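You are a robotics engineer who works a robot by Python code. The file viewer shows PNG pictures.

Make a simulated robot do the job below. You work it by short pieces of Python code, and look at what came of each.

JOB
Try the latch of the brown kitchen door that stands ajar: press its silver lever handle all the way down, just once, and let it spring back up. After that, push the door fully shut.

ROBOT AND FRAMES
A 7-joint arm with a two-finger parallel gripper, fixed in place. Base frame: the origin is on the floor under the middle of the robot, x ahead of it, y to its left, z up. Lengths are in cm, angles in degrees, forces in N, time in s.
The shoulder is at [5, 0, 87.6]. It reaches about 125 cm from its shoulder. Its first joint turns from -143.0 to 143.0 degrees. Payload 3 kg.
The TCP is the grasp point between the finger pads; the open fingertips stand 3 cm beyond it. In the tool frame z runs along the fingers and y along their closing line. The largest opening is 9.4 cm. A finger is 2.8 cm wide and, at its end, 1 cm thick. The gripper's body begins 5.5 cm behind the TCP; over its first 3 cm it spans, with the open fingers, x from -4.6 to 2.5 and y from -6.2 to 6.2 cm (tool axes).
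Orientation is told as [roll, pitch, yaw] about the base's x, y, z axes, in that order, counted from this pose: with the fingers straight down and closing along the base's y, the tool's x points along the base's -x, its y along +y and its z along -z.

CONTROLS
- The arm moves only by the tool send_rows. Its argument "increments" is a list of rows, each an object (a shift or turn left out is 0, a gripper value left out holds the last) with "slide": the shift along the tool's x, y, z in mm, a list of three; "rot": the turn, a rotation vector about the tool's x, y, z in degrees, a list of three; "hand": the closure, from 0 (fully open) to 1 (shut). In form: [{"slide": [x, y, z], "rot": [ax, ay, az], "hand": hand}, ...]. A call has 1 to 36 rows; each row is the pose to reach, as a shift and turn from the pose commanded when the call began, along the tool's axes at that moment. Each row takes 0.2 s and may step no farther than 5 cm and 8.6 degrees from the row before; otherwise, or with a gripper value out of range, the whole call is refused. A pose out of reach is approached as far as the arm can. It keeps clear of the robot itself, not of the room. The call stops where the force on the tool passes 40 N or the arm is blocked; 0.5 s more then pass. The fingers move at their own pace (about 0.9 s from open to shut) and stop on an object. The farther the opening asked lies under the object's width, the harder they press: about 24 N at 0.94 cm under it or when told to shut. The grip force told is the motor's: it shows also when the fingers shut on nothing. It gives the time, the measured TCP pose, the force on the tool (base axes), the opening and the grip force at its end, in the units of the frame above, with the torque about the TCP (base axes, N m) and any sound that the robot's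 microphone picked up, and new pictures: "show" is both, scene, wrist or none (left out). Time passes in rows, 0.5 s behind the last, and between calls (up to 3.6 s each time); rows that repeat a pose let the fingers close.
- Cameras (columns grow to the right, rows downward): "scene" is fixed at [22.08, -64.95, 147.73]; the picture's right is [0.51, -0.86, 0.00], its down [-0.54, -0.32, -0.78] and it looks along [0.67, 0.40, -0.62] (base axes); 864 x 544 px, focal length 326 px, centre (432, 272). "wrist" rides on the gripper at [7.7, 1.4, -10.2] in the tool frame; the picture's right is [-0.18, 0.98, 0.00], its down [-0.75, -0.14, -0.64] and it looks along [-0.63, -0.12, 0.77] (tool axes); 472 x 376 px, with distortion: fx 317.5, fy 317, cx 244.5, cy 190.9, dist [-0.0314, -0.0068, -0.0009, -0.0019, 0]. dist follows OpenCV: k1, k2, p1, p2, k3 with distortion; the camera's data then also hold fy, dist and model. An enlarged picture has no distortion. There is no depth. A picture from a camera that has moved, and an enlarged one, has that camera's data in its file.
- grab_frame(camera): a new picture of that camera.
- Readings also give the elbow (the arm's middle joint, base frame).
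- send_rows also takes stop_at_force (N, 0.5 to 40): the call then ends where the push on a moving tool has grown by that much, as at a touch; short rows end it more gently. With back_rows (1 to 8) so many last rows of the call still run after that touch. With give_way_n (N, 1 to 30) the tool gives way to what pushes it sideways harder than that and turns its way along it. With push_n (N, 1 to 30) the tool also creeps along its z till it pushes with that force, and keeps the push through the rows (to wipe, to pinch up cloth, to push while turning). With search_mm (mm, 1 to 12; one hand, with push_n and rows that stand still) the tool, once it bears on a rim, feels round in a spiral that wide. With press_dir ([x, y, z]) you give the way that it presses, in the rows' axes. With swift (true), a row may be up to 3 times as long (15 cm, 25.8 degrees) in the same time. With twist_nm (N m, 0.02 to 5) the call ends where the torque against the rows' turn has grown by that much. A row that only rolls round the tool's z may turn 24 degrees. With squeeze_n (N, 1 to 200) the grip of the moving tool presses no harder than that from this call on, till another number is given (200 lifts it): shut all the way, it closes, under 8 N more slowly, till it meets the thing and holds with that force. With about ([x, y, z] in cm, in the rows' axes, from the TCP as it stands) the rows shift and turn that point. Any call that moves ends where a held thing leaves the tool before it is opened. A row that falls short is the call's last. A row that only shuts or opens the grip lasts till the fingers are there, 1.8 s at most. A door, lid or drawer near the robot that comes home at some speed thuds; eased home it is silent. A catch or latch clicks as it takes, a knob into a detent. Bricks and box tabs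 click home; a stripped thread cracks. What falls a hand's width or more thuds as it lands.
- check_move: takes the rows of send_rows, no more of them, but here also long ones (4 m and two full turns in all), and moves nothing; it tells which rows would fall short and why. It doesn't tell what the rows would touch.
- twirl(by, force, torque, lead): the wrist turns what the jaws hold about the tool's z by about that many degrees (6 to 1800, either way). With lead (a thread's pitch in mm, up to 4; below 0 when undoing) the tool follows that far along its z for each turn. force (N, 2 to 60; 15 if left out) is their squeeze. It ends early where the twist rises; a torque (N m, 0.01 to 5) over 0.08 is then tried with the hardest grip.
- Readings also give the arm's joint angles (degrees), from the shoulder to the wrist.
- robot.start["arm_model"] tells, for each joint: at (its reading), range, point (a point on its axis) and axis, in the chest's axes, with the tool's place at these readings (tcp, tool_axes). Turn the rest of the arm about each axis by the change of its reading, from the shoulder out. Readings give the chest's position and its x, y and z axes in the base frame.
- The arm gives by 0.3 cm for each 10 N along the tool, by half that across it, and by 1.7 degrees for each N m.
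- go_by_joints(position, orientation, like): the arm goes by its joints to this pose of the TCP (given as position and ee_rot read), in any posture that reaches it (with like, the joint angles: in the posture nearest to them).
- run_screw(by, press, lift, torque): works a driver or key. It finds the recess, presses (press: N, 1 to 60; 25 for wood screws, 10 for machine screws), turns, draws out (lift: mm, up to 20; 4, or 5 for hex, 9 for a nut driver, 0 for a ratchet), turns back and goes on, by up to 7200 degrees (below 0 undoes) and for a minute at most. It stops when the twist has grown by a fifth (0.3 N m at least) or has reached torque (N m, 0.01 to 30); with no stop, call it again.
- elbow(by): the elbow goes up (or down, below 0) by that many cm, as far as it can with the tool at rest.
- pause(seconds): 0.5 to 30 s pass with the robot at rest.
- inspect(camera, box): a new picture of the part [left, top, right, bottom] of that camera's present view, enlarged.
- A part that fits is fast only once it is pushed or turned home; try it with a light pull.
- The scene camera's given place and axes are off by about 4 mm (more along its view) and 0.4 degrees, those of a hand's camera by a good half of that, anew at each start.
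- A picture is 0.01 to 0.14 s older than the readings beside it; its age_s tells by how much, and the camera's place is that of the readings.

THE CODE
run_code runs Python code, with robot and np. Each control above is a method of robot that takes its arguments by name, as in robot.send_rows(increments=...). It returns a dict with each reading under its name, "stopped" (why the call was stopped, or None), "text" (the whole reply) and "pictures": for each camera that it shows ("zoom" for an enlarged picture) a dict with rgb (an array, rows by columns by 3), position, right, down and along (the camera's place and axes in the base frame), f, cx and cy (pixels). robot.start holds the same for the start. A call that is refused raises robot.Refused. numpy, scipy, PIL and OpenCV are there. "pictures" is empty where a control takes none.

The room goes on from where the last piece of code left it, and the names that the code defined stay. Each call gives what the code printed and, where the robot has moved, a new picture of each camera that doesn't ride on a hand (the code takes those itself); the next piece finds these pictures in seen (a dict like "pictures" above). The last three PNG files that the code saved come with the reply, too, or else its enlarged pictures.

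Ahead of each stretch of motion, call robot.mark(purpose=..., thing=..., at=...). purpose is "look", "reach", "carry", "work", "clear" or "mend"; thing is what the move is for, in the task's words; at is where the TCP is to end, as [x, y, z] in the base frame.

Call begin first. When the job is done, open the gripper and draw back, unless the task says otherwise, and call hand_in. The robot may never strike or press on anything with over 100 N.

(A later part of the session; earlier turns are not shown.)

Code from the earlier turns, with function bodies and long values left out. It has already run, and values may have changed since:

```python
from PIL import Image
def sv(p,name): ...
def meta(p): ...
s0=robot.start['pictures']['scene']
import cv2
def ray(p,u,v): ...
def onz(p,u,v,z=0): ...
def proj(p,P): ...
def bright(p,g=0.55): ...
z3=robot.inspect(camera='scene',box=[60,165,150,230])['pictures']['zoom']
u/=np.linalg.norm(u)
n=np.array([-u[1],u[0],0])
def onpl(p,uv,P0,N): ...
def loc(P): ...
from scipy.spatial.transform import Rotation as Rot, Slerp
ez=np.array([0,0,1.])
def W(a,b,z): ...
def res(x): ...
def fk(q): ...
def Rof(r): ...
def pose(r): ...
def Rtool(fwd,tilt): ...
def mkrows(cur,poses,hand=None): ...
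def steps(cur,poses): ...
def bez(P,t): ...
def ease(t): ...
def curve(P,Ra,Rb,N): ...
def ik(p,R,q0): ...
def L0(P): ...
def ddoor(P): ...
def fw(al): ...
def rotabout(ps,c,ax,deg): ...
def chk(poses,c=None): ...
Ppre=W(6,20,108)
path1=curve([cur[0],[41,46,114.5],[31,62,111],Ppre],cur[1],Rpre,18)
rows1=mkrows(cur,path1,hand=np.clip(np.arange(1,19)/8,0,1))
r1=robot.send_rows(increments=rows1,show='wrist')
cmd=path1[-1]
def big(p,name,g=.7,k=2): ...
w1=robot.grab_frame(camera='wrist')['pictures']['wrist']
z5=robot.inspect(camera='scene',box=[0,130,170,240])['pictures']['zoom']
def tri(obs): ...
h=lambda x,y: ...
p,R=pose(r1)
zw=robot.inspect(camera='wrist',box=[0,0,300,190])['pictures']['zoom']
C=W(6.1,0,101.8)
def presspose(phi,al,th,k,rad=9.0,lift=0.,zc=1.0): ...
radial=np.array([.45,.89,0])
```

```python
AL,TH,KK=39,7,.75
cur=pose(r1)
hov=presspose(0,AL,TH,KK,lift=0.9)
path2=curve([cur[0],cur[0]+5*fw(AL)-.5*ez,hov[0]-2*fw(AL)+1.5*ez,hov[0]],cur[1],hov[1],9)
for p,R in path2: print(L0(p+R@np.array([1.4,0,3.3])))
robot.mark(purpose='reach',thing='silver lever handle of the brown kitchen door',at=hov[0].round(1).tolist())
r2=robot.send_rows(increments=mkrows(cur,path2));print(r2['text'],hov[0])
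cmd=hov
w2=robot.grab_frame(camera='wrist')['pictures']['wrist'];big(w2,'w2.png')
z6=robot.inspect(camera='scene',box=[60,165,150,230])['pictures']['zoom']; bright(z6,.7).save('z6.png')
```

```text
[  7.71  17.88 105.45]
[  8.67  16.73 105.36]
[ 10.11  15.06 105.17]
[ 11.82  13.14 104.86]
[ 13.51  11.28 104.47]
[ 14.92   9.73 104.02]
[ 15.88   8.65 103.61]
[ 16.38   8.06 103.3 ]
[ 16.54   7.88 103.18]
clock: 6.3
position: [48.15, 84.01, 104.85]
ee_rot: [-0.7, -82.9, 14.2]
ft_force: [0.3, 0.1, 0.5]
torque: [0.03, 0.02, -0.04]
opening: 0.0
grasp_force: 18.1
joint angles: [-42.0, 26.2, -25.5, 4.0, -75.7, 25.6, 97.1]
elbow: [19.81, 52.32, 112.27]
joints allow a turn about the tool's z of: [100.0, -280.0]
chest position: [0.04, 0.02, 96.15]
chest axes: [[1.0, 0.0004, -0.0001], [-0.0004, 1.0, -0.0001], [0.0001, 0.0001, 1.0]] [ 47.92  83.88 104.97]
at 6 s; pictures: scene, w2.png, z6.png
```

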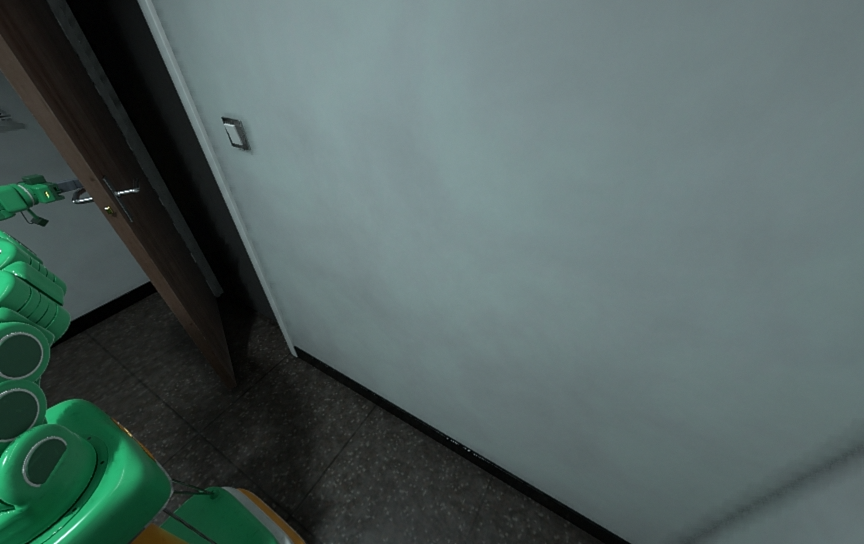

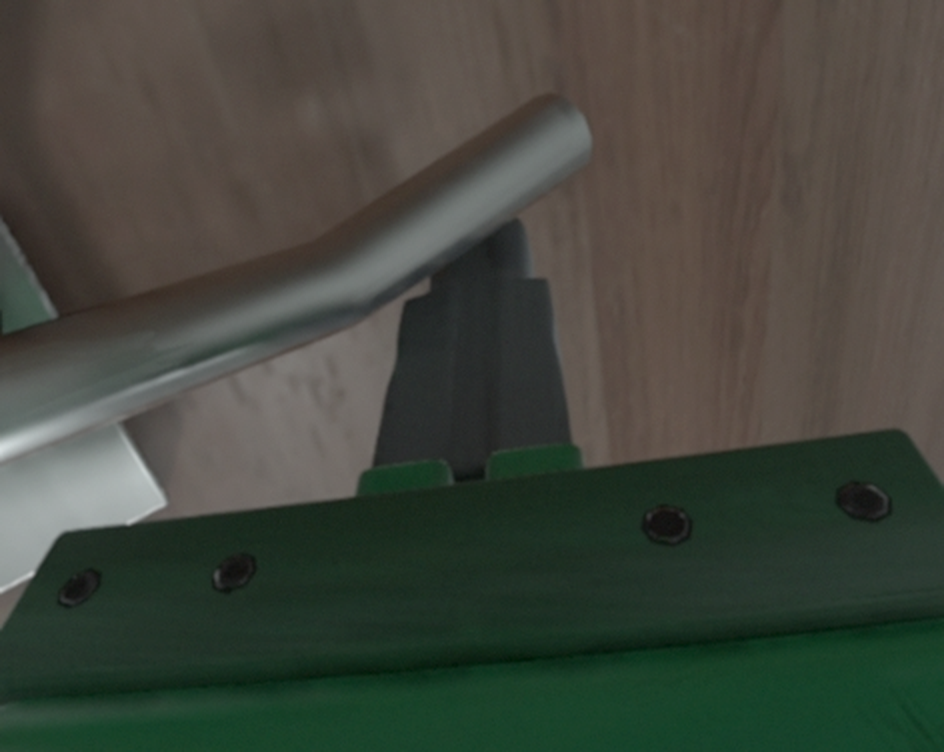

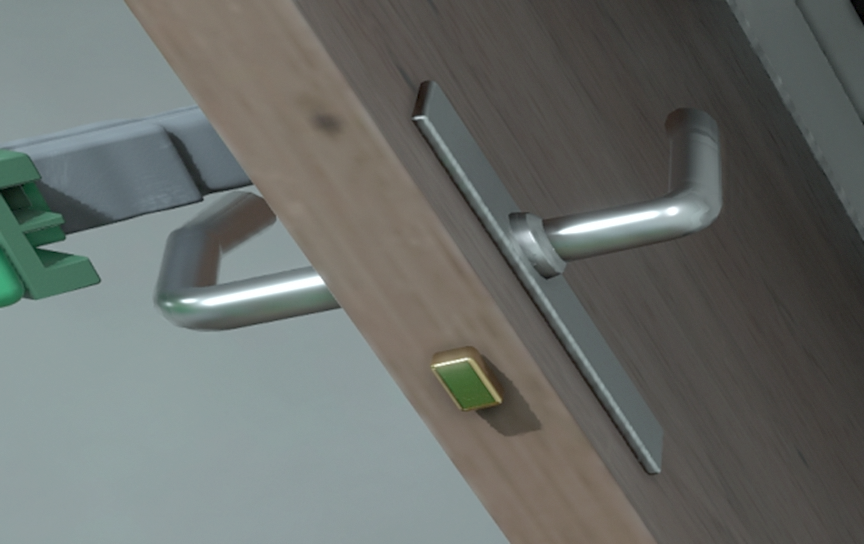

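```python
p,R=pose(r2)
for nm,a,b,c in [('mid',h(458,137),(193,246),h(338,278)),('tip',h(566,110),(252,207),h(567,128))]:
    P,e=tri([(w1,a),(z3,b),(w2,c)]);print(nm,L0(P),e,R.T@(P-p))
    P,e=tri([(w1,a),(w2,c)]);print(nm,L0(P),e,R.T@(P-p))
P,e=tri([(w1,h(330,312)),(w2,h(167,503))]);print(L0(P),e)
for a in (0,20,40,50):
    p_,R_=presspose(a,AL,TH,KK)
    print(a,L0(p_),'corner',L0(p_+R_@np.array([2.5,-5,-5.5])),'corner2',L0(p_+R_@np.array([-2.5,-5,-5.5])),'cam',L0(p_+R_@np.array([7.7,1.4,-10.2])),'tip',L0(p_+R_@np.array([1.4,-1,3.3])))
```

```text
mid [ 12.39   9.97 102.21] [0.07, 0.05, 0.07] [ 2.79 -1.97 -1.04]
mid [ 12.32  10.13 102.22] [0.05, 0.05] [ 2.81 -1.93 -1.21]
tip [ 18.42   9.3  101.37] [0.08, 0.07, 0.1] [3.09 2.3  3.33]
tip [ 18.22   9.54 101.39] [0.06, 0.06] [3.11 2.3  3.02]
[  8.11   4.6  107.89] [0.0, 0.0]
0 [ 14.58  10.29 104.07] corner [  7.07  11.62 102.26] corner2 [  7.45  11.15 107.22] cam [ 8.71 19.77 97.67] tip [ 15.76   7.25 102.28]
20 [ 14.71  10.29 101.03] corner [  6.98  11.62 101.22] corner2 [  8.64  11.15 105.92] cam [ 7.38 19.77 96.37] tip [15.38  7.25 98.99]
40 [13.79 10.29 98.16] corner [  6.38  11.62 100.35] corner2 [  9.19  11.15 104.46] cam [ 5.5  19.77 95.56] tip [13.91  7.25 96.02]
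50 [12.98 10.29 96.91] corner [  5.91  11.62 100.04] corner2 [  9.24  11.15 103.75] cam [ 4.42 19.77 95.41] tip [12.82  7.25 94.77]
at 6 s; pictures: none, as the robot has not moved
```

```python
cur=((pose(r2)[0]+cmd[0])/2,cmd[1])
path3=[presspose(0,AL,TH,KK,lift=l) for l in (.6,.2)]+[presspose(a,AL,TH,KK) for a in (1.5,4.5,7.5,10.5,13.5,16.5,19.5,22,24)]
robot.mark(purpose='work',thing='silver lever handle: press it all the way down',at=presspose(40,AL,TH,KK)[0].round(1).tolist())
r3=robot.send_rows(increments=mkrows(cur,path3),stop_at_force=28);print(r3['text'],path3[-1][0])
cmd=path3[-1]
F=np.array(r3['ft_force']);print('F local',F@u,F@n,F[2])
w3=robot.grab_frame(camera='wrist')['pictures']['wrist'];big(w3,'w3.png')
z7=robot.inspect(camera='scene',box=[60,165,150,230])['pictures']['zoom']; bright(z7,.7).save('z7.png')
```

```text
clock: 8.8
position: [47.89, 83.99, 100.52]
ee_rot: [-37.8, -66.9, 50.8]
ft_force: [1.8, 1.4, 3.7]
torque: [-0.09, 0.0, -0.02]
opening: 0.0
grasp_force: 18.1
joint angles: [-50.6, 25.7, -19.6, 4.9, -65.6, 24.9, 80.6]
elbow: [19.26, 54.21, 113.78]
joints allow a turn about the tool's z of: [120.0, -250.0]
chest position: [0.04, 0.02, 96.15]
chest axes: [[1.0, 0.0004, 0.0], [-0.0004, 1.0, -0.0001], [0.0, 0.0001, 1.0]] [ 47.93  83.9  100.43]
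F local 2.0351387160685146 -1.0286935434613151 3.7
at 9 s; pictures: scene, w3.png, z7.png
```

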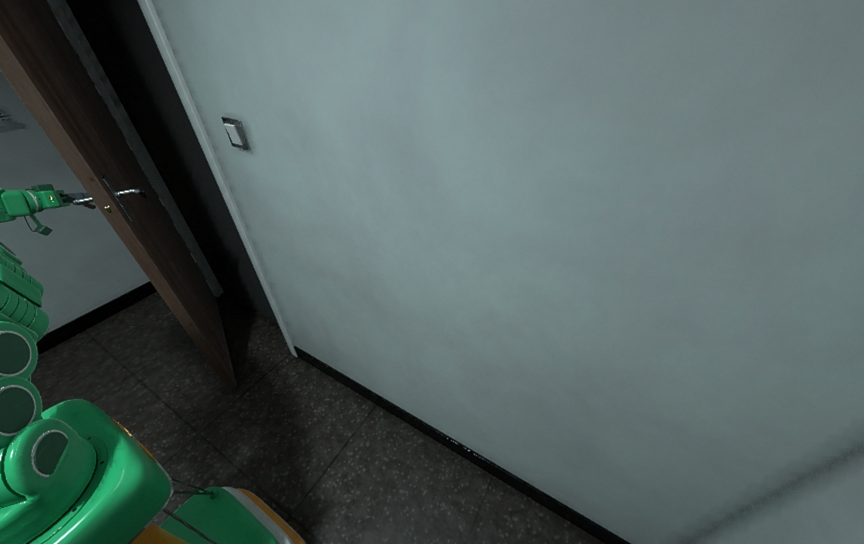

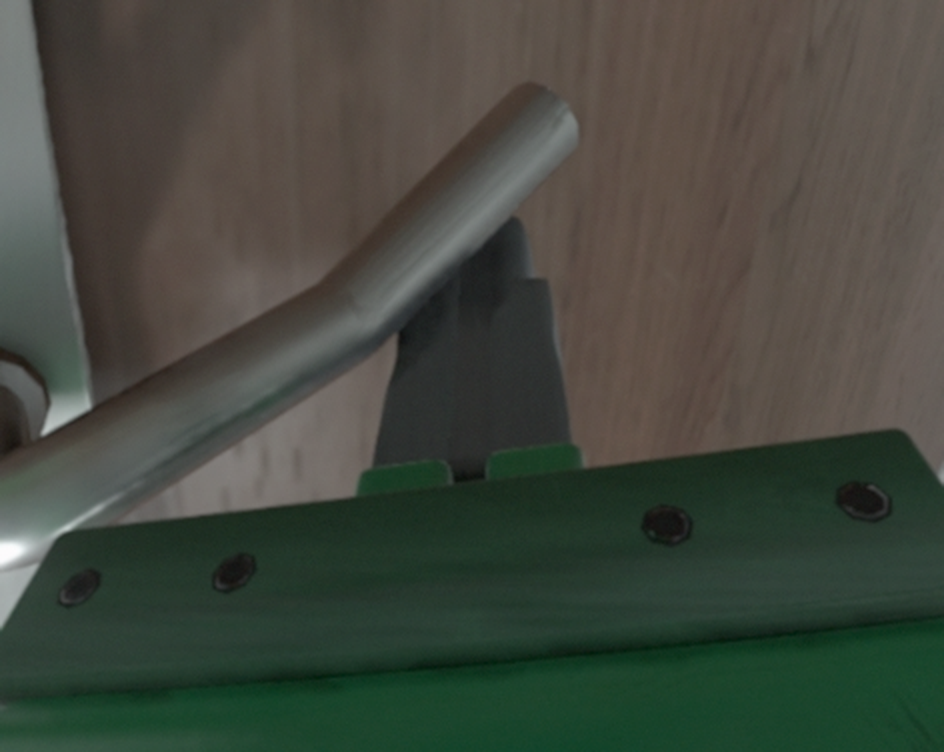

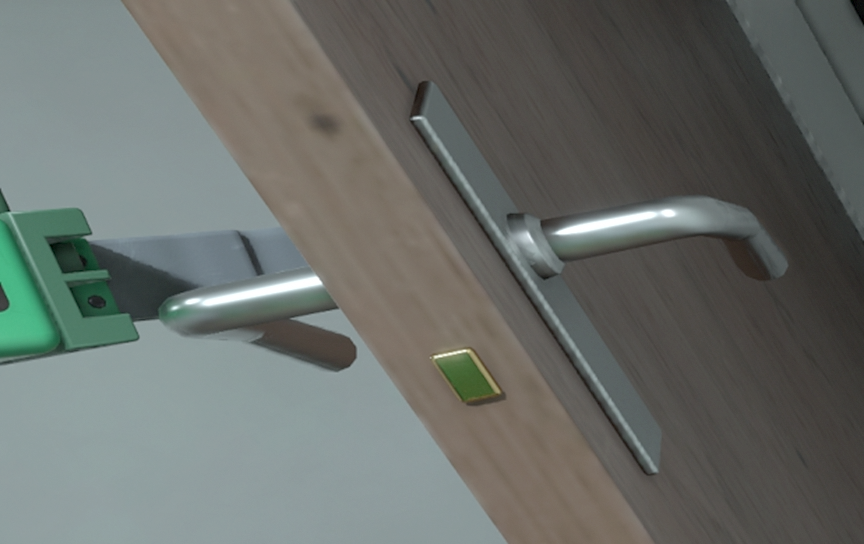

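```python
angs=np.arange(25.2,56,1.2)
path4=[presspose(a,AL,TH,KK) for a in angs]
print(chk(path4,cmd))
r4=robot.send_rows(increments=mkrows(cmd,path4),stop_at_force=9);print(r4['text'],r4['stopped'])
F=np.array(r4['ft_force']);print('F local',F@u,F@n,F[2])
aa=np.arange(0,60,.2);phi4=aa[np.argmin([np.linalg.norm(presspose(a,AL,TH,KK)[0]-pose(r4)[0]) for a in aa])];print('phi',phi4)
w4=robot.grab_frame(camera='wrist')['pictures']['wrist'];big(w4,'w4.png')
z8=robot.inspect(camera='scene',box=[60,165,150,230])['pictures']['zoom']; bright(z8,.7).save('z8.png')
```

```text
every row is in reach
clock: 11.9
position: [47.87, 83.5, 98.71]
ee_rot: [-42.6, -56.2, 54.8]
ft_force: [2.7, 5.8, 1.9]
torque: [-0.05, 0.0, -0.03]
opening: 0.0
grasp_force: 17.7
joint angles: [-55.2, 26.1, -16.2, 4.1, -60.4, 25.8, 67.4]
elbow: [19.02, 55.12, 113.96]
joints allow a turn about the tool's z of: [140.0, -240.0]
chest position: [0.05, 0.03, 96.15]
chest axes: [[1.0, 0.0004, -0.0001], [-0.0004, 1.0, -0.0002], [0.0001, 0.0002, 1.0]]
stopped in row 13: the force on the tool changed by as much as was asked; the commanded pose now lies on the row's line, as far along as the tool got stopped in row 13: the force on the tool changed by as much as was asked; the commanded pose now lies on the row's line, as far along as the tool got
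F local 6.397538371927245 0.038765702863161354 1.9
phi 35.6
at 12 s; pictures: scene, w4.png, z8.png
```

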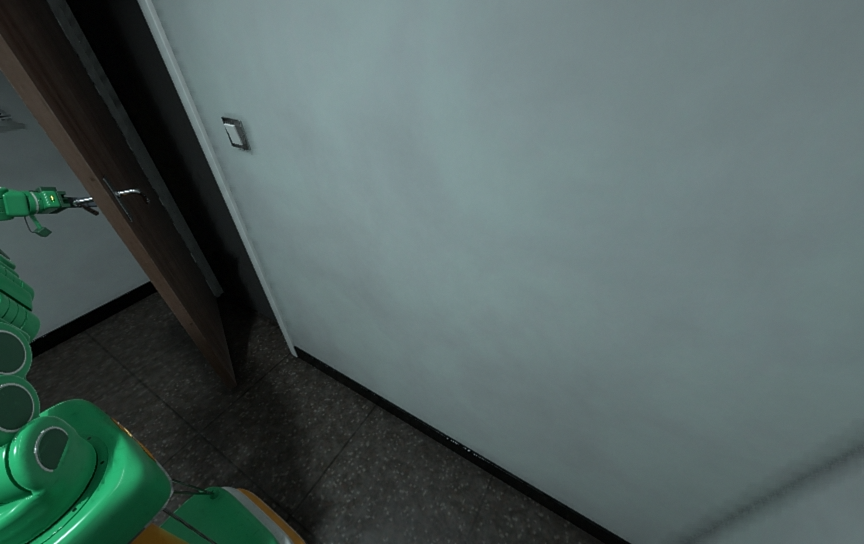

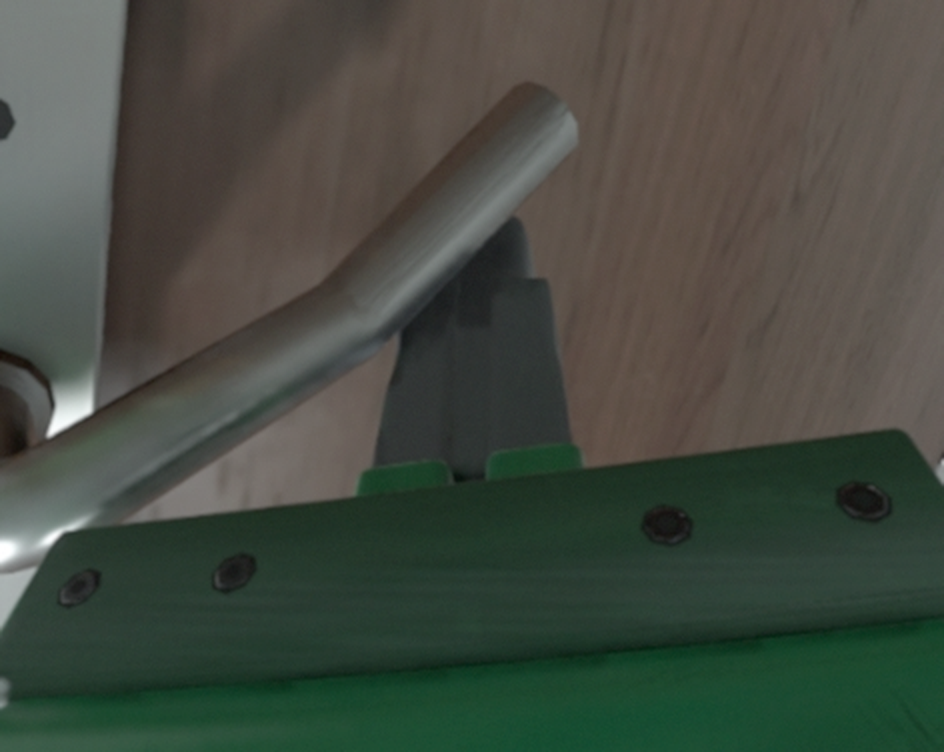

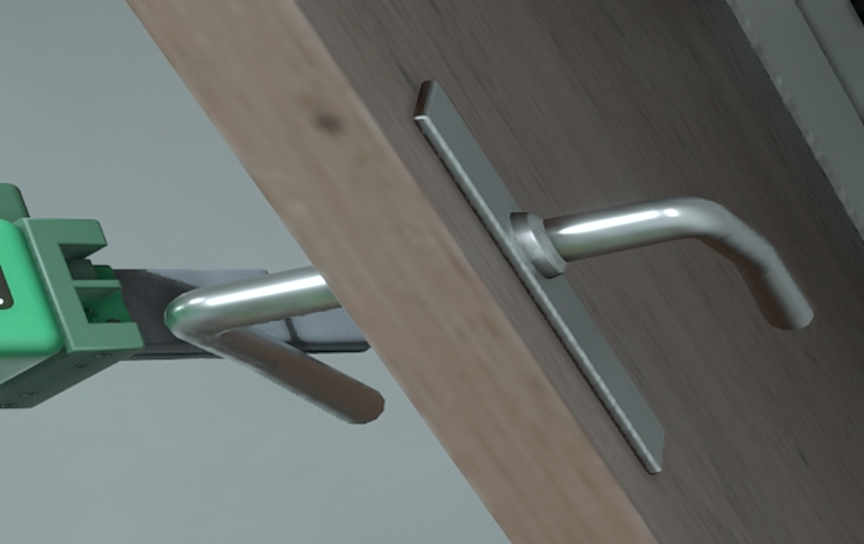

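```python
T0=W(18.42,9.3,101.37)
off=np.array([252,207])-proj(z3,T0)
for nm,uv in (('z7',(339,352)),('z8',(366,405))):
    e=[np.linalg.norm(proj(z3,rotabout((T0,np.eye(3)),C,n,a)[0])+off-uv) for a in aa];print(nm,aa[np.argmin(e)],min(e))
for nm,w,uv in (('w2',w2,h(567,128)),('w3',w3,h(552,113)),('w4',w4,h(551,113))):
    a2=np.arange(-5,60,.2)
    e=[np.linalg.norm(proj(w,rotabout((T0,np.eye(3)),C,n,a)[0])-uv) for a in a2];print(nm,a2[np.argmin(e)],min(e))
for r in (r2,r3,r4):
    rv=Rot.from_matrix(Rof(r)@hov[1].T).as_rotvec(degrees=True);print(rv@n/KK,rv@u,rv[2])
for nm,uv in (('rest',(467,384)),('z7',(467,376))):
    print(nm,L0(onpl(z3,uv,W(0,1.95,0),n)))
g=robot.grab_frame(camera='scene');print(g['text'])
print(L0(pose(r4)[0]),L0(presspose(35.6,AL,TH,KK)[0]),L0(presspose(38.4,AL,TH,KK)[0]))
```

```text
z7 27.6 0.9021790302860258
z8 38.2 0.3424385773926941
w2 -0.3999999999999959 1.2069917976697688
w3 26.80000000000003 5.518955883591389
w4 38.80000000000004 7.952720060289383
0.1730704359127988 0.023068107827709888 -0.1847401715010806
24.076737075835144 0.011263699588790031 0.17775294613914208
38.65487546608199 0.02865314631120832 -0.06674556727678059
rest [-0.95  1.95 99.83]
z7 [-0.38  1.95 99.91]
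taken
[14.22 10.17 98.71] [14.08 10.29 98.76] [13.9  10.29 98.38]
at 12 s; pictures: none, as the robot has not moved
```

```python
H=W(77.7,4,0);print(H,np.degrees(np.arctan2(u[0],u[1])))
TIP=np.array([0,-.8,3.2])
def pushpose(psi,uu=11.5,zz=107.5,gap=0,kk=.35):
    K=rotabout((W(uu,4+gap,zz),np.eye(3)),H,ez,psi)[0]
    Rr=Rot.from_rotvec(ez*np.radians(kk*psi)).as_matrix()@Rtool(fw(AL),4)
    return K-Rr@TIP,Rr
cur=pose(r4)
for uu,kk in ((11.5,.2),(11.5,.35),(13,.35),(13,.5)):
    print(uu,kk,chk([presspose(0,AL,TH,KK,lift=2)]+[pushpose(a,uu,kk=kk) for a in (0,8,16,22,25.3,27,28.5,30)],cur)[:120])
print(pushpose(25.3), onpl(s0,(234,133),np.array([80.,0,0]),np.array([1.,0,0])))
```

```text
[ 80.59 138.25   0.  ] 25.309967737536997
11.5 0.2 every row is in reach
11.5 0.35 every row is in reach
13 0.35 every row is in reach
13 0.5 every row is in reach
(array([ 77.32,  71.57, 107.72]), array([[-0.06, -0.38,  0.92],
       [-0.03,  0.92,  0.38],
       [-1.  ,  0.  , -0.07]])) [ 80.    38.66 119.13]
at 12 s; pictures: scene
```

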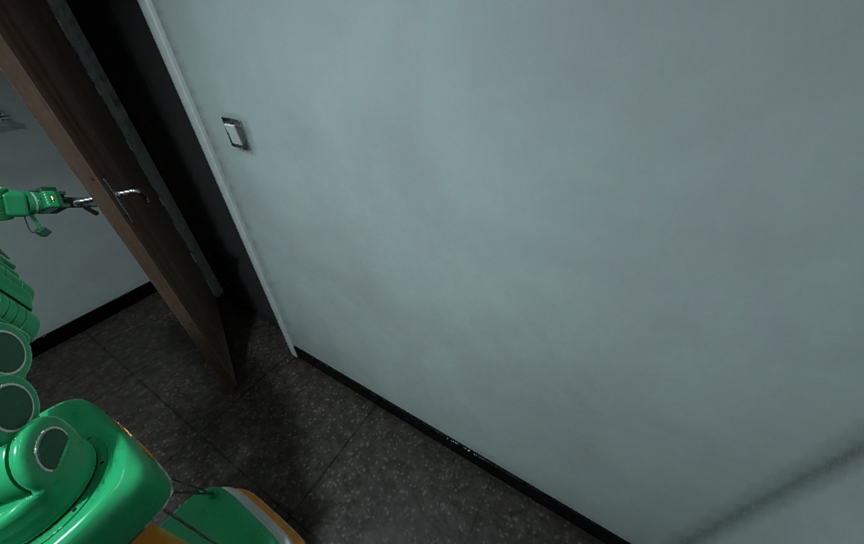

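```python
UU,KP=13.5,.25
pre=pushpose(0,UU,gap=2.5,kk=KP)
a_=presspose(0,AL,TH,KK,lift=1.2)
sl=Slerp([0,1],Rot.from_matrix([a_[1],pre[1]]))
path5=[presspose(a,AL,TH,KK) for a in (31,22,12,2)]+[a_]+[(a_[0]+(pre[0]-a_[0])*t,sl(t).as_matrix()) for t in (.5,.85,1)]
t=chk(path5+[pushpose(a,UU,kk=KP) for a in (0,8,16,22,25.3,27,28.5)],cur);print(t,steps(cur,path5),L0(pre[0]))
assert t.startswith('every')
robot.mark(purpose='clear',thing='silver lever handle: let it spring back up',at=pre[0].round(1).tolist())
r5=robot.send_rows(increments=mkrows(cur,path5));print(r5['text'],pre[0])
w5=robot.grab_frame(camera='wrist')['pictures']['wrist'];big(w5,'w5.png')
z9=robot.inspect(camera='scene',box=[60,165,150,230])['pictures']['zoom']; bright(z9,.7).save('z9.png')
```

```text
every row is in reach (np.float64(1.785994261392737), np.float64(7.500000000000004)) [ 12.11   9.48 107.72]
clock: 13.9
position: [47.5, 81.17, 107.84]
ee_rot: [0.0, -85.9, 13.7]
ft_force: [0.0, -0.8, -0.2]
torque: [-0.02, 0.03, -0.05]
opening: 0.0
grasp_force: 17.9
joint angles: [-36.9, 23.1, -29.4, 6.2, -70.9, 25.2, 102.5]
elbow: [18.66, 49.77, 115.78]
joints allow a turn about the tool's z of: [100.0, -290.0]
chest position: [0.04, 0.02, 96.15]
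chest axes: [[1.0, 0.0004, 0.0], [-0.0004, 1.0, -0.0001], [0.0, 0.0001, 1.0]]
heard: thud [ 47.59  81.3  107.72]
at 14 s; pictures: scene, w5.png, z9.png
```

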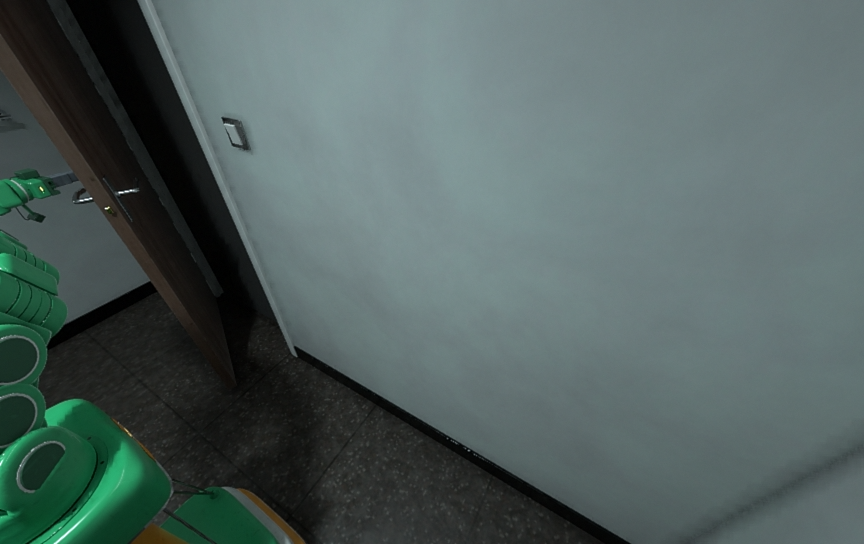

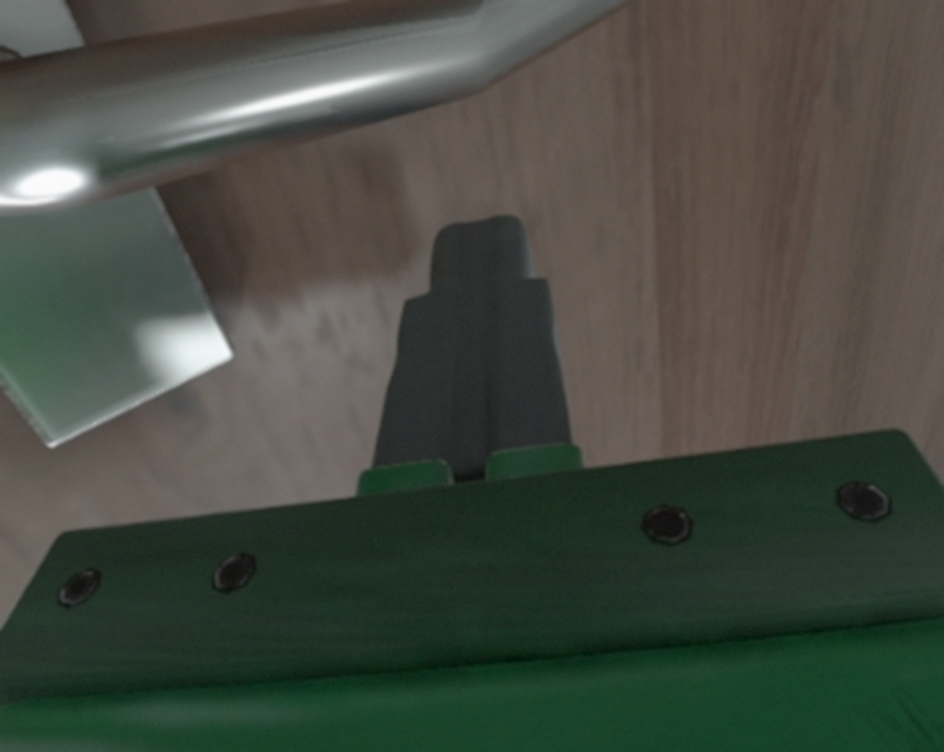

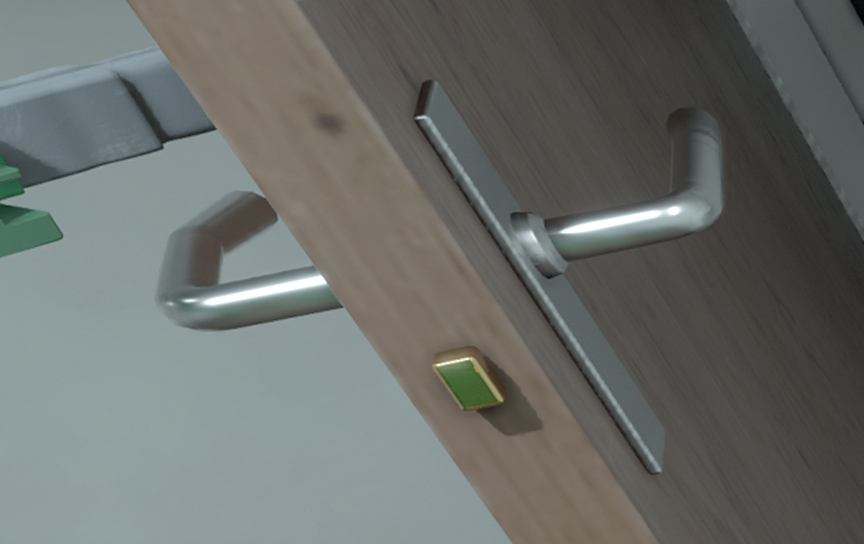

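```python
cur=((pose(r5)[0]*2+pre[0])/3,pre[1])
rad=77.7-UU
ds=[.4,.6,.6,.6,.6,.7,1.0,1.3,1.6,1.8,1.8,1.8,1.8,1.8,1.8,1.7,1.5,1.3,1.1,.9,.7,.5,.3]
S=-2.5+np.cumsum(ds)
def ps_(s): return pushpose(np.degrees(max(s,0)/rad),UU,gap=max(-s,0),kk=KP)
path6=[ps_(s) for s in S];print(S[-1],np.degrees(S[-1]/rad),chk(path6,cur))
robot.mark(purpose='work',thing='brown kitchen door: push it fully shut',at=pushpose(25.3,UU,kk=KP)[0].round(1).tolist())
r6=robot.send_rows(increments=mkrows(cur,path6));print(r6['text'],path6[-1][0])
cmd=path6[-1]
w6=robot.grab_frame(camera='wrist')['pictures']['wrist'];big(w6,'w6.png')
z10=robot.inspect(camera='scene',box=[130,110,270,200])['pictures']['zoom']; bright(z10,.7).save('z10.png')
z11=robot.inspect(camera='scene',box=[180,280,330,380])['pictures']['zoom']; bright(z11,.55).save('z11.png')
```

```text
23.700000000000003 21.151245708100486 every row is in reach
clock: 18.8
position: [72.55, 74.06, 107.67]
ee_rot: [-0.1, -85.8, 19.0]
ft_force: [0.4, -0.1, 0.3]
torque: [0.02, 0.03, 0.03]
opening: 0.0
grasp_force: 18.0
joint angles: [-24.1, 23.8, -23.7, 6.8, -83.0, 16.0, 104.9]
elbow: [36.85, 43.6, 115.84]
joints allow a turn about the tool's z of: [110.0, -290.0]
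chest position: [0.05, 0.02, 96.15]
chest axes: [[1.0, 0.0004, -0.0001], [-0.0004, 1.0, -0.0001], [0.0001, 0.0001, 1.0]] [ 72.65  73.94 107.72]
at 19 s; pictures: scene, w6.png, z10.png, z11.png
```

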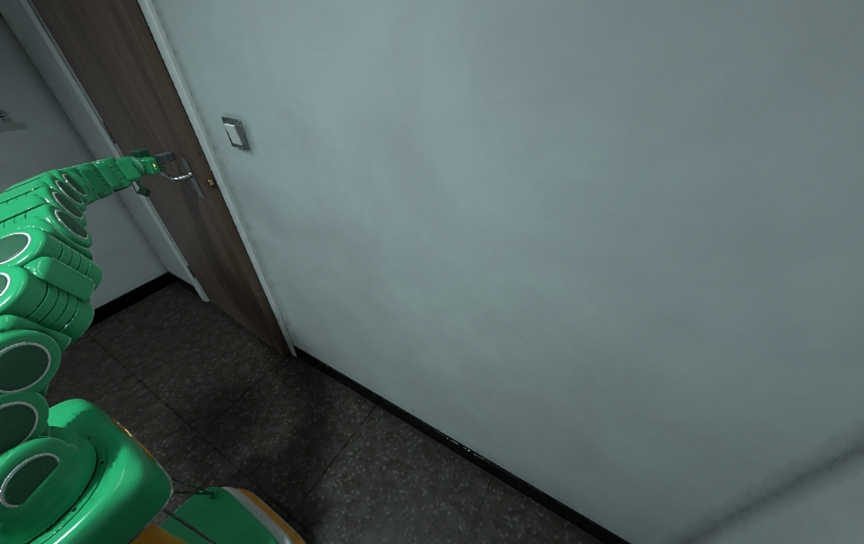

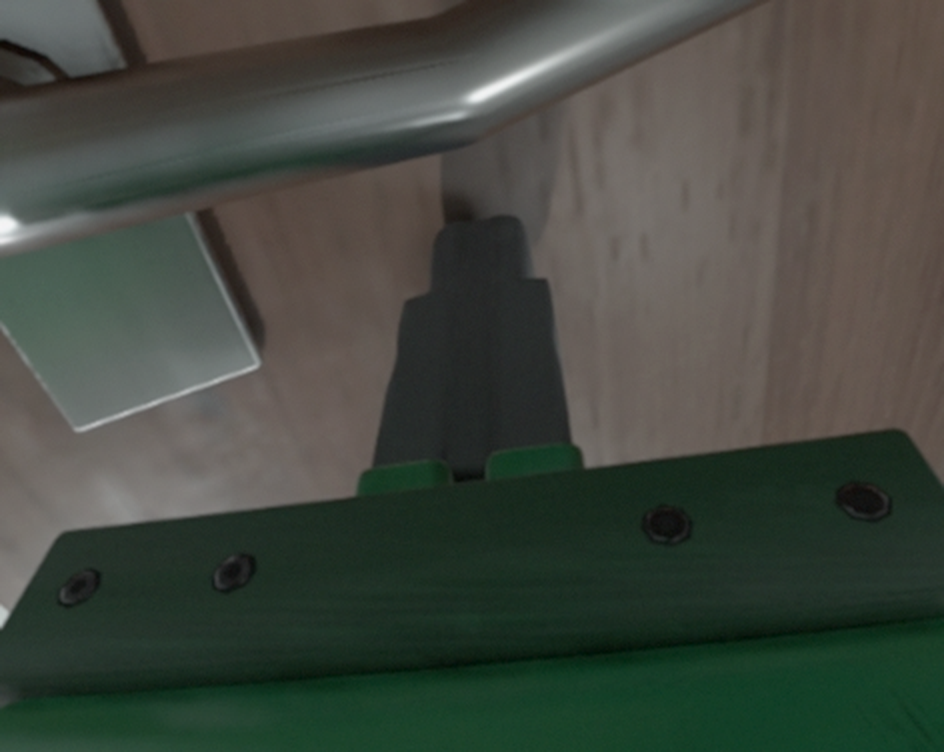

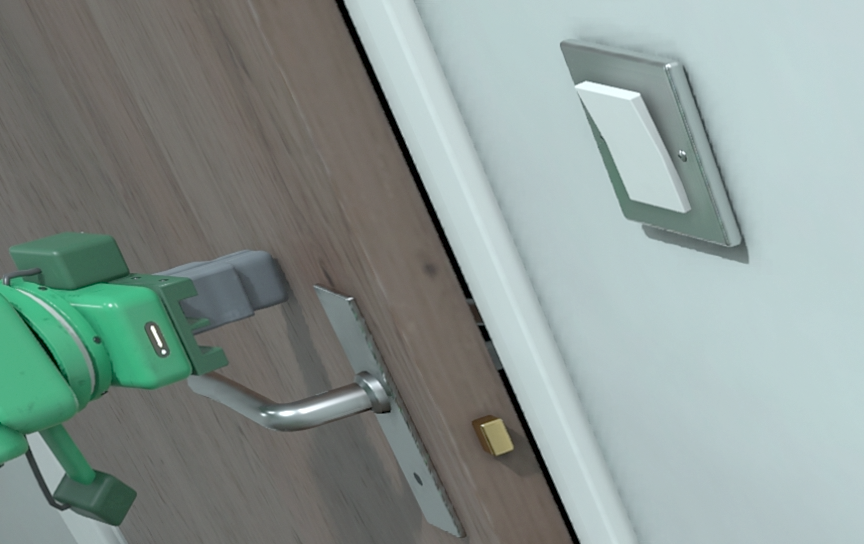

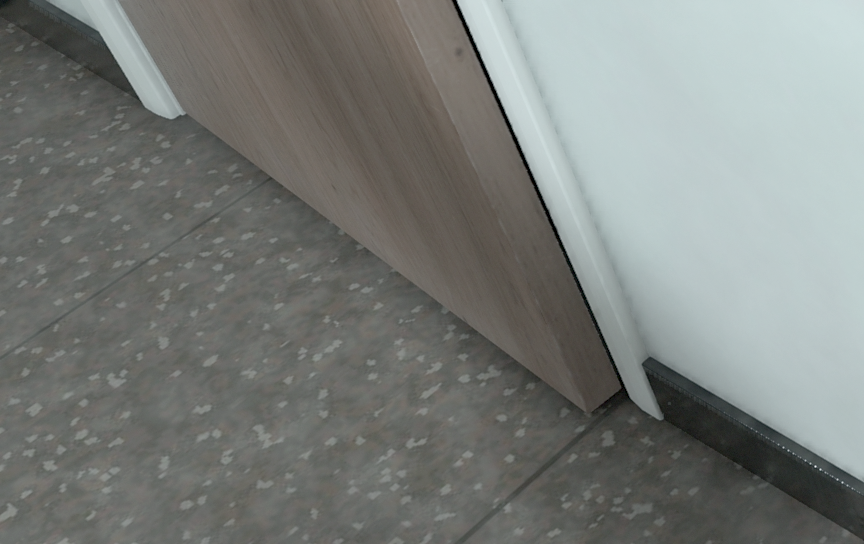

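```python
for uv in ((588,414),(186,114),(172,119),(663,419)): print(onz(z11,*uv,.8),onz(z11,*uv,0))
S2=23.7+np.cumsum([.4]*7+[.3]*3+[.2]*13)
path7=[ps_(s) for s in S2];print(S2[-1],chk(path7,cmd))
r7=robot.send_rows(increments=mkrows(cmd,path7),stop_at_force=20);print(r7['text'])
w7=robot.grab_frame(camera='wrist')['pictures']['wrist'];big(w7,'w7.png')
z12=robot.inspect(camera='scene',box=[130,110,270,200])['pictures']['zoom']; bright(z12,.7).save('z12.png')
z13=robot.inspect(camera='scene',box=[180,280,330,380])['pictures']['zoom']; bright(z13,.55).save('z13.png')
```

```text
[75.56 60.9   0.8 ] [75.85 61.58  0.  ]
[ 80.49 137.56   0.8 ] [ 80.81 138.66   0.  ]
[ 79.14 138.17   0.8 ] [ 79.45 139.27   0.  ]
[78.97 53.95  0.8 ] [79.28 54.6   0.  ]
30.0 every row is in reach
clock: 21.5
position: [75.26, 73.85, 107.75]
ee_rot: [-0.1, -86.0, 19.9]
ft_force: [-2.9, -1.3, 1.0]
torque: [0.02, -0.06, -0.05]
opening: 0.0
grasp_force: 18.1
joint angles: [-23.8, 25.0, -22.3, 5.6, -84.7, 15.2, 101.7]
elbow: [39.0, 43.03, 114.24]
joints allow a turn about the tool's z of: [120.0, -290.0]
chest position: [0.04, 0.02, 96.15]
chest axes: [[1.0, 0.0004, 0.0], [-0.0004, 1.0, -0.0001], [0.0, 0.0001, 1.0]]
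stopped in row 11: the force on the tool changed by as much as was asked; the commanded pose now lies on the row's line, as far along as the tool got
at 22 s; pictures: scene, w7.png, z12.png, z13.png
```

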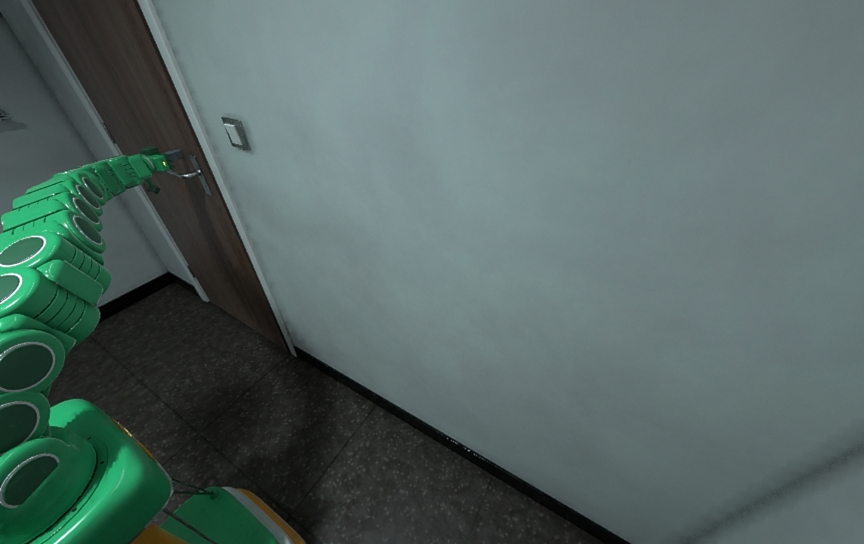

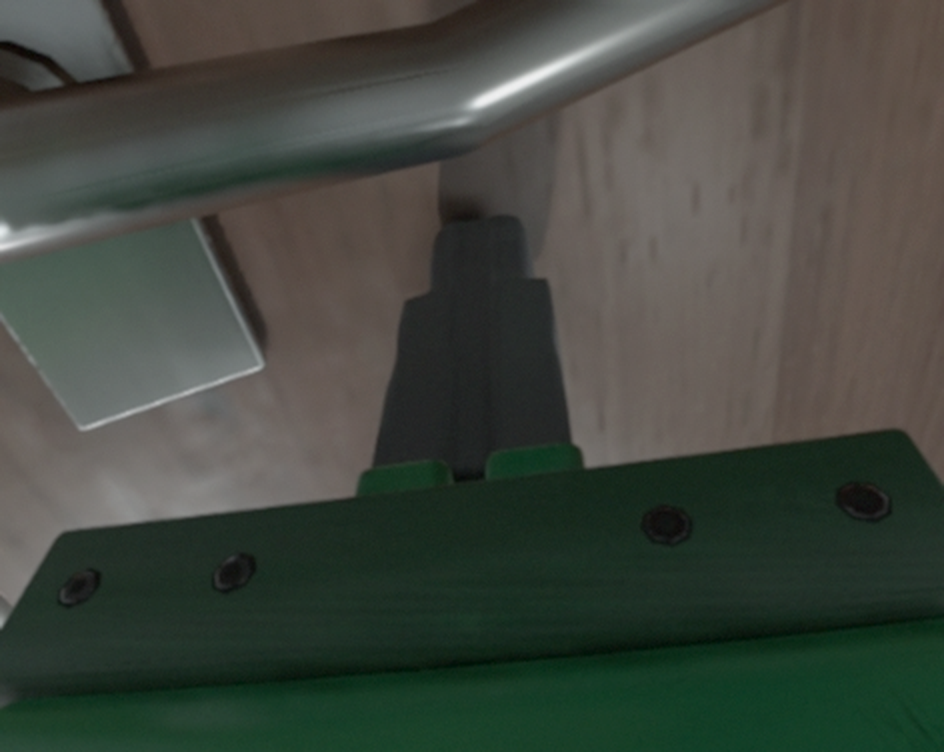

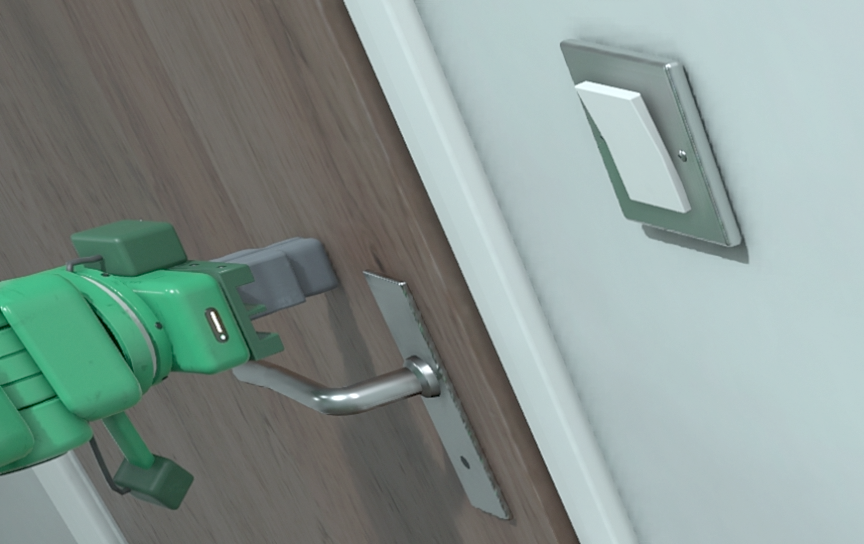

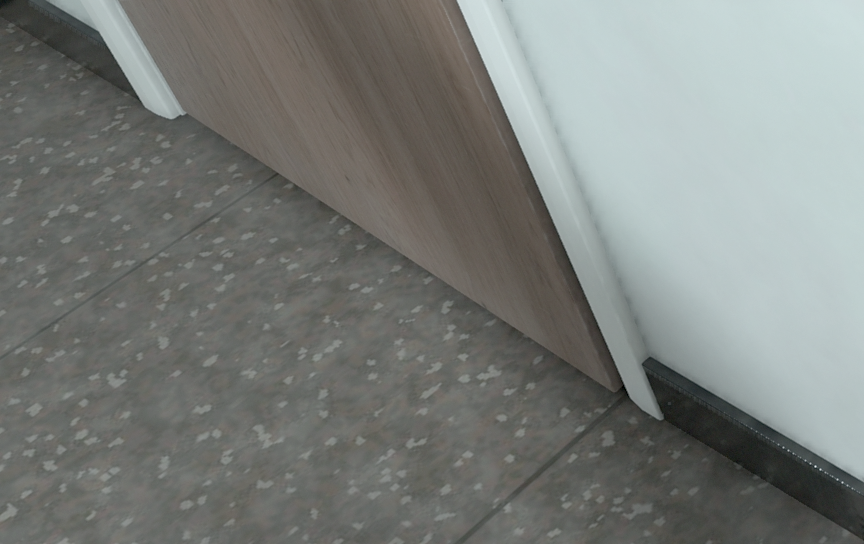

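```python
za=robot.inspect(camera='scene',box=[265,330,320,365])['pictures']['zoom']; bright(za,.5).save('za.png')
zb=robot.inspect(camera='scene',box=[180,150,250,200])['pictures']['zoom']; bright(zb,.6).save('zb.png')
zc=robot.inspect(camera='scene',box=[170,262,240,310])['pictures']['zoom']; bright(zc,.5).save('zc.png')
for uv in ((615,392),(187,114)): print(onz(z13,*uv,.8))
p,R=pose(r7);print(p+R@TIP)
```

```text
[78.79 60.74  0.8 ]
[ 80.55 137.46   0.8 ]
[ 78.53  74.18 107.53]
at 22 s; pictures: za.png, zb.png, zc.png
```

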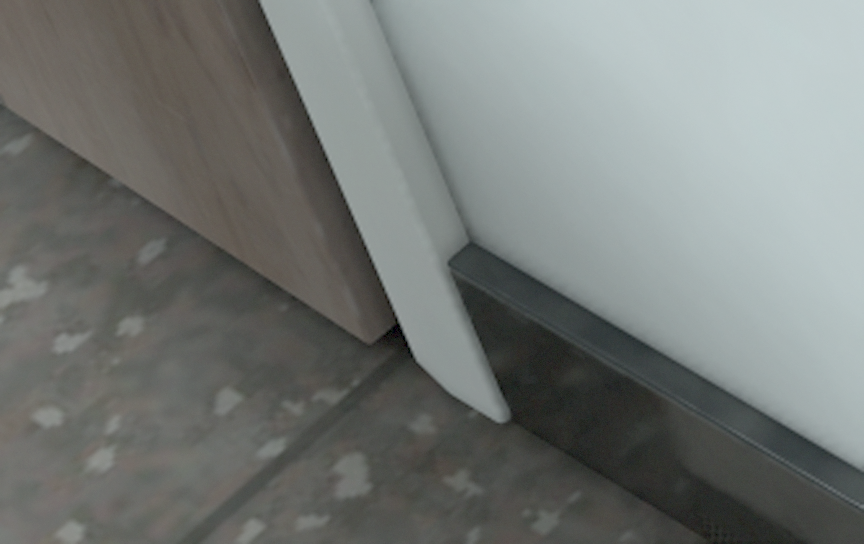

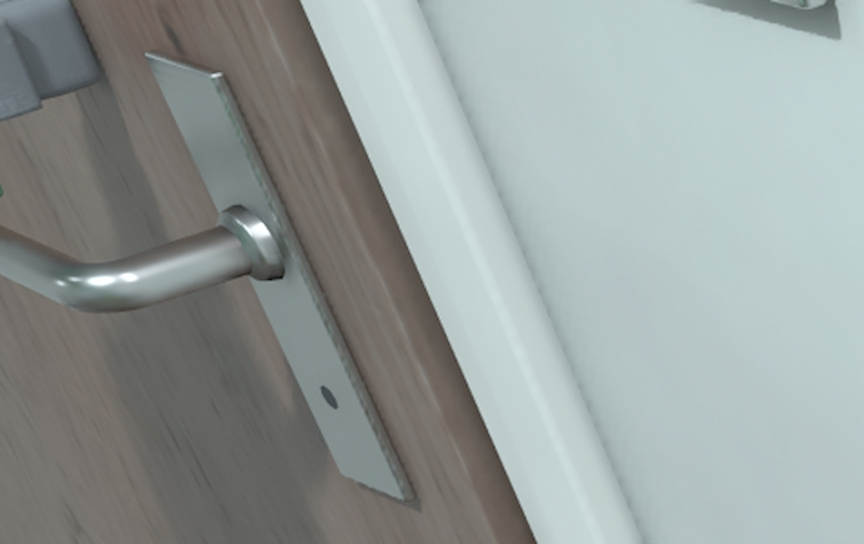

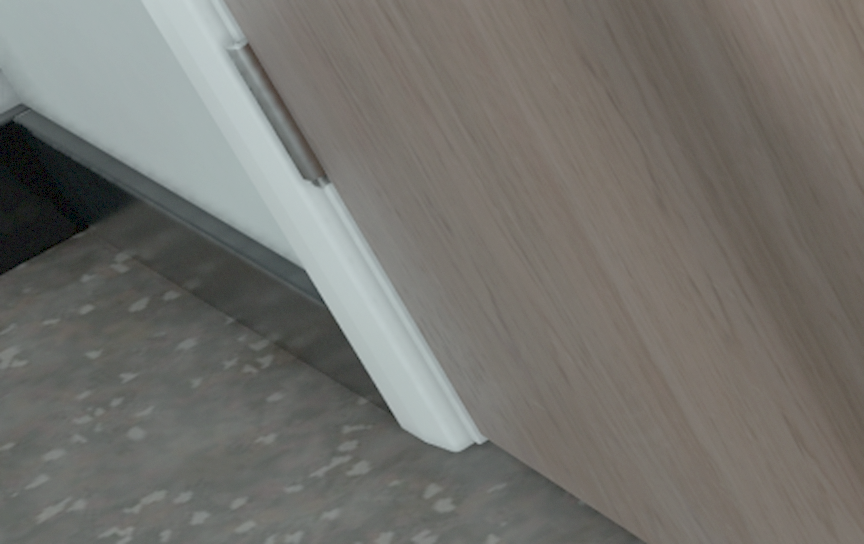

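```python
ss=np.arange(24,30,.02);s7=ss[np.argmin([np.linalg.norm(ps_(s)[0]-pose(r7)[0]) for s in ss])];print(s7)
cur=ps_(s7)
S3=s7+np.cumsum([.3]*2+[.2]*13)
path8=[ps_(s) for s in S3];print(S3[-1])
r8=robot.send_rows(increments=mkrows(cur,path8),stop_at_force=33);print(r8['text'])
za2=robot.inspect(camera='scene',box=[265,330,320,365])['pictures']['zoom']; bright(za2,.5).save('za2.png')
z14=robot.inspect(camera='scene',box=[130,110,270,200])['pictures']['zoom']; bright(z14,.7).save('z14.png')
```

```text
26.29999999999995
29.49999999999995
clock: 23.7
position: [75.55, 73.66, 107.56]
ee_rot: [1.1, -86.1, 19.0]
ft_force: [-5.7, -3.9, -2.3]
torque: [0.05, -0.01, -0.09]
opening: 0.0
grasp_force: 18.0
joint angles: [-22.9, 25.2, -22.6, 5.3, -84.7, 15.1, 101.1]
elbow: [38.89, 42.89, 113.86]
joints allow a turn about the tool's z of: [120.0, -290.0]
chest position: [0.04, 0.02, 96.15]
chest axes: [[1.0, 0.0004, 0.0], [-0.0004, 1.0, -0.0001], [0.0, 0.0001, 1.0]]
stopped in row 8: the force on the tool changed by as much as was asked; the commanded pose now lies on the row's line, as far along as the tool got
at 24 s; pictures: scene, za2.png, z14.png
```

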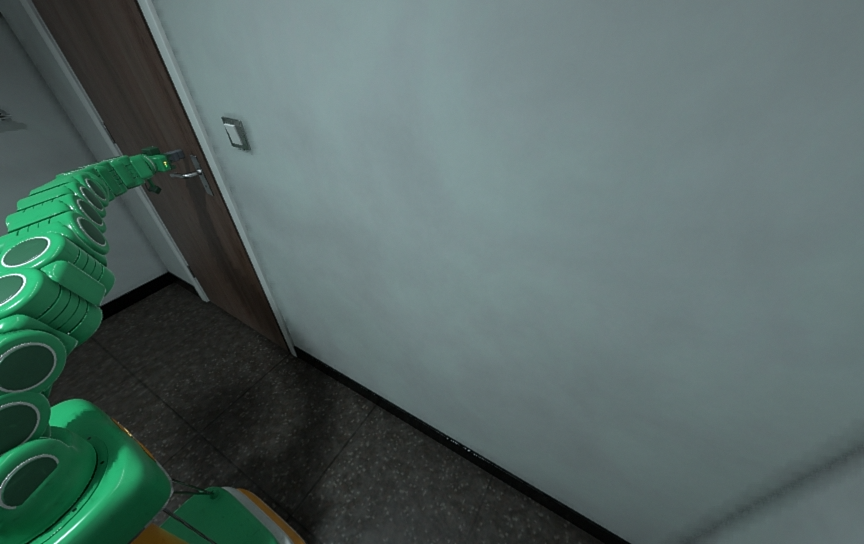

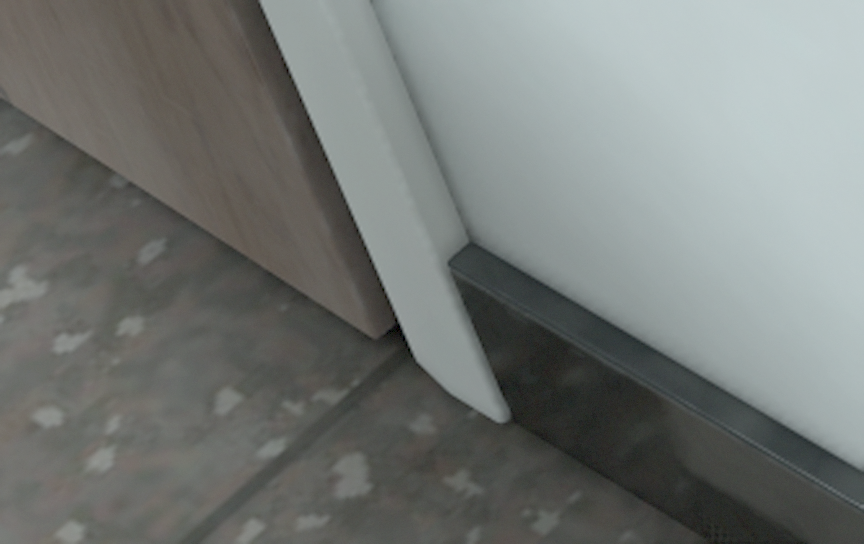

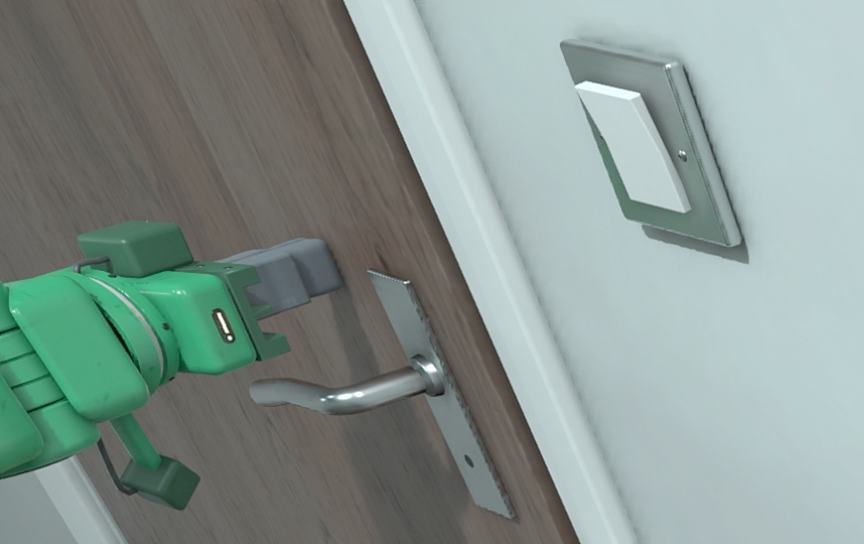

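```python
w8=robot.grab_frame(camera='wrist')['pictures']['wrist'];big(w8,'w8.png')
zb2=robot.inspect(camera='scene',box=[160,145,230,200])['pictures']['zoom']; bright(zb2,.6).save('zb2.png')
def dp(P,psi): return rotabout((P,np.eye(3)),H,ez,psi)[0]
PT=W(8.11,4.6,107.89)
psis=np.arange(18,28,.01)
for nm,z,uv,tip in (('r6',z10,(315,286),(196,380)),('r7',z12,(363,272),(240,372)),('r8',z14,(368,270),(260,391))):
    e=[np.linalg.norm(proj(z,dp(PT,a))-uv) for a in psis];psi=psis[np.argmin(e)];o=np.array(uv)-proj(z,dp(PT,psi))
    a2=np.arange(-8,40,.2);e2=[np.linalg.norm(proj(z,dp(rotabout((T0,np.eye(3)),C,n,a)[0],psi))+o-tip) for a in a2]
    print(nm,psi,min(e),'lever',a2[np.argmin(e2)],min(e2))
print(onz(za,371,345,.8),onz(za2,377,339,.8),onz(za,418,362,0),onz(za,503,422,0),onz(za,512,417,0),onz(zc,456,451,0),onz(zc,478,444,0),onz(zc,489,440,.8))
Image.fromarray(np.hstack([cv2.resize(np.array(bright(z10,.6))[270:500,420:570],None,fx=3,fy=3,interpolation=cv2.INTER_CUBIC),cv2.resize(np.array(bright(z9,.6))[325:440,410:540],None,fx=6,fy=6,interpolation=cv2.INTER_CUBIC)])).save('latch.png')
```

```text
r6 21.470000000000542 0.7466097819574938 lever -1.199999999999994 4.691826073233564
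r7 23.680000000000888 0.06923592910940647 lever 7.105427357601002e-15 4.762511842967189
r8 23.920000000000925 0.6371571360853038 lever 6.400000000000013 1.1702914492205307
[78.7  60.69  0.8 ] [78.99 60.72  0.8 ] [79.36 59.34  0.  ] [79.11 54.71  0.  ] [79.42 54.6   0.  ] [ 79.46 139.39   0.  ] [ 80.44 138.86   0.  ] [ 80.64 137.54   0.8 ]
at 24 s; pictures: w8.png, zb2.png, latch.png
```

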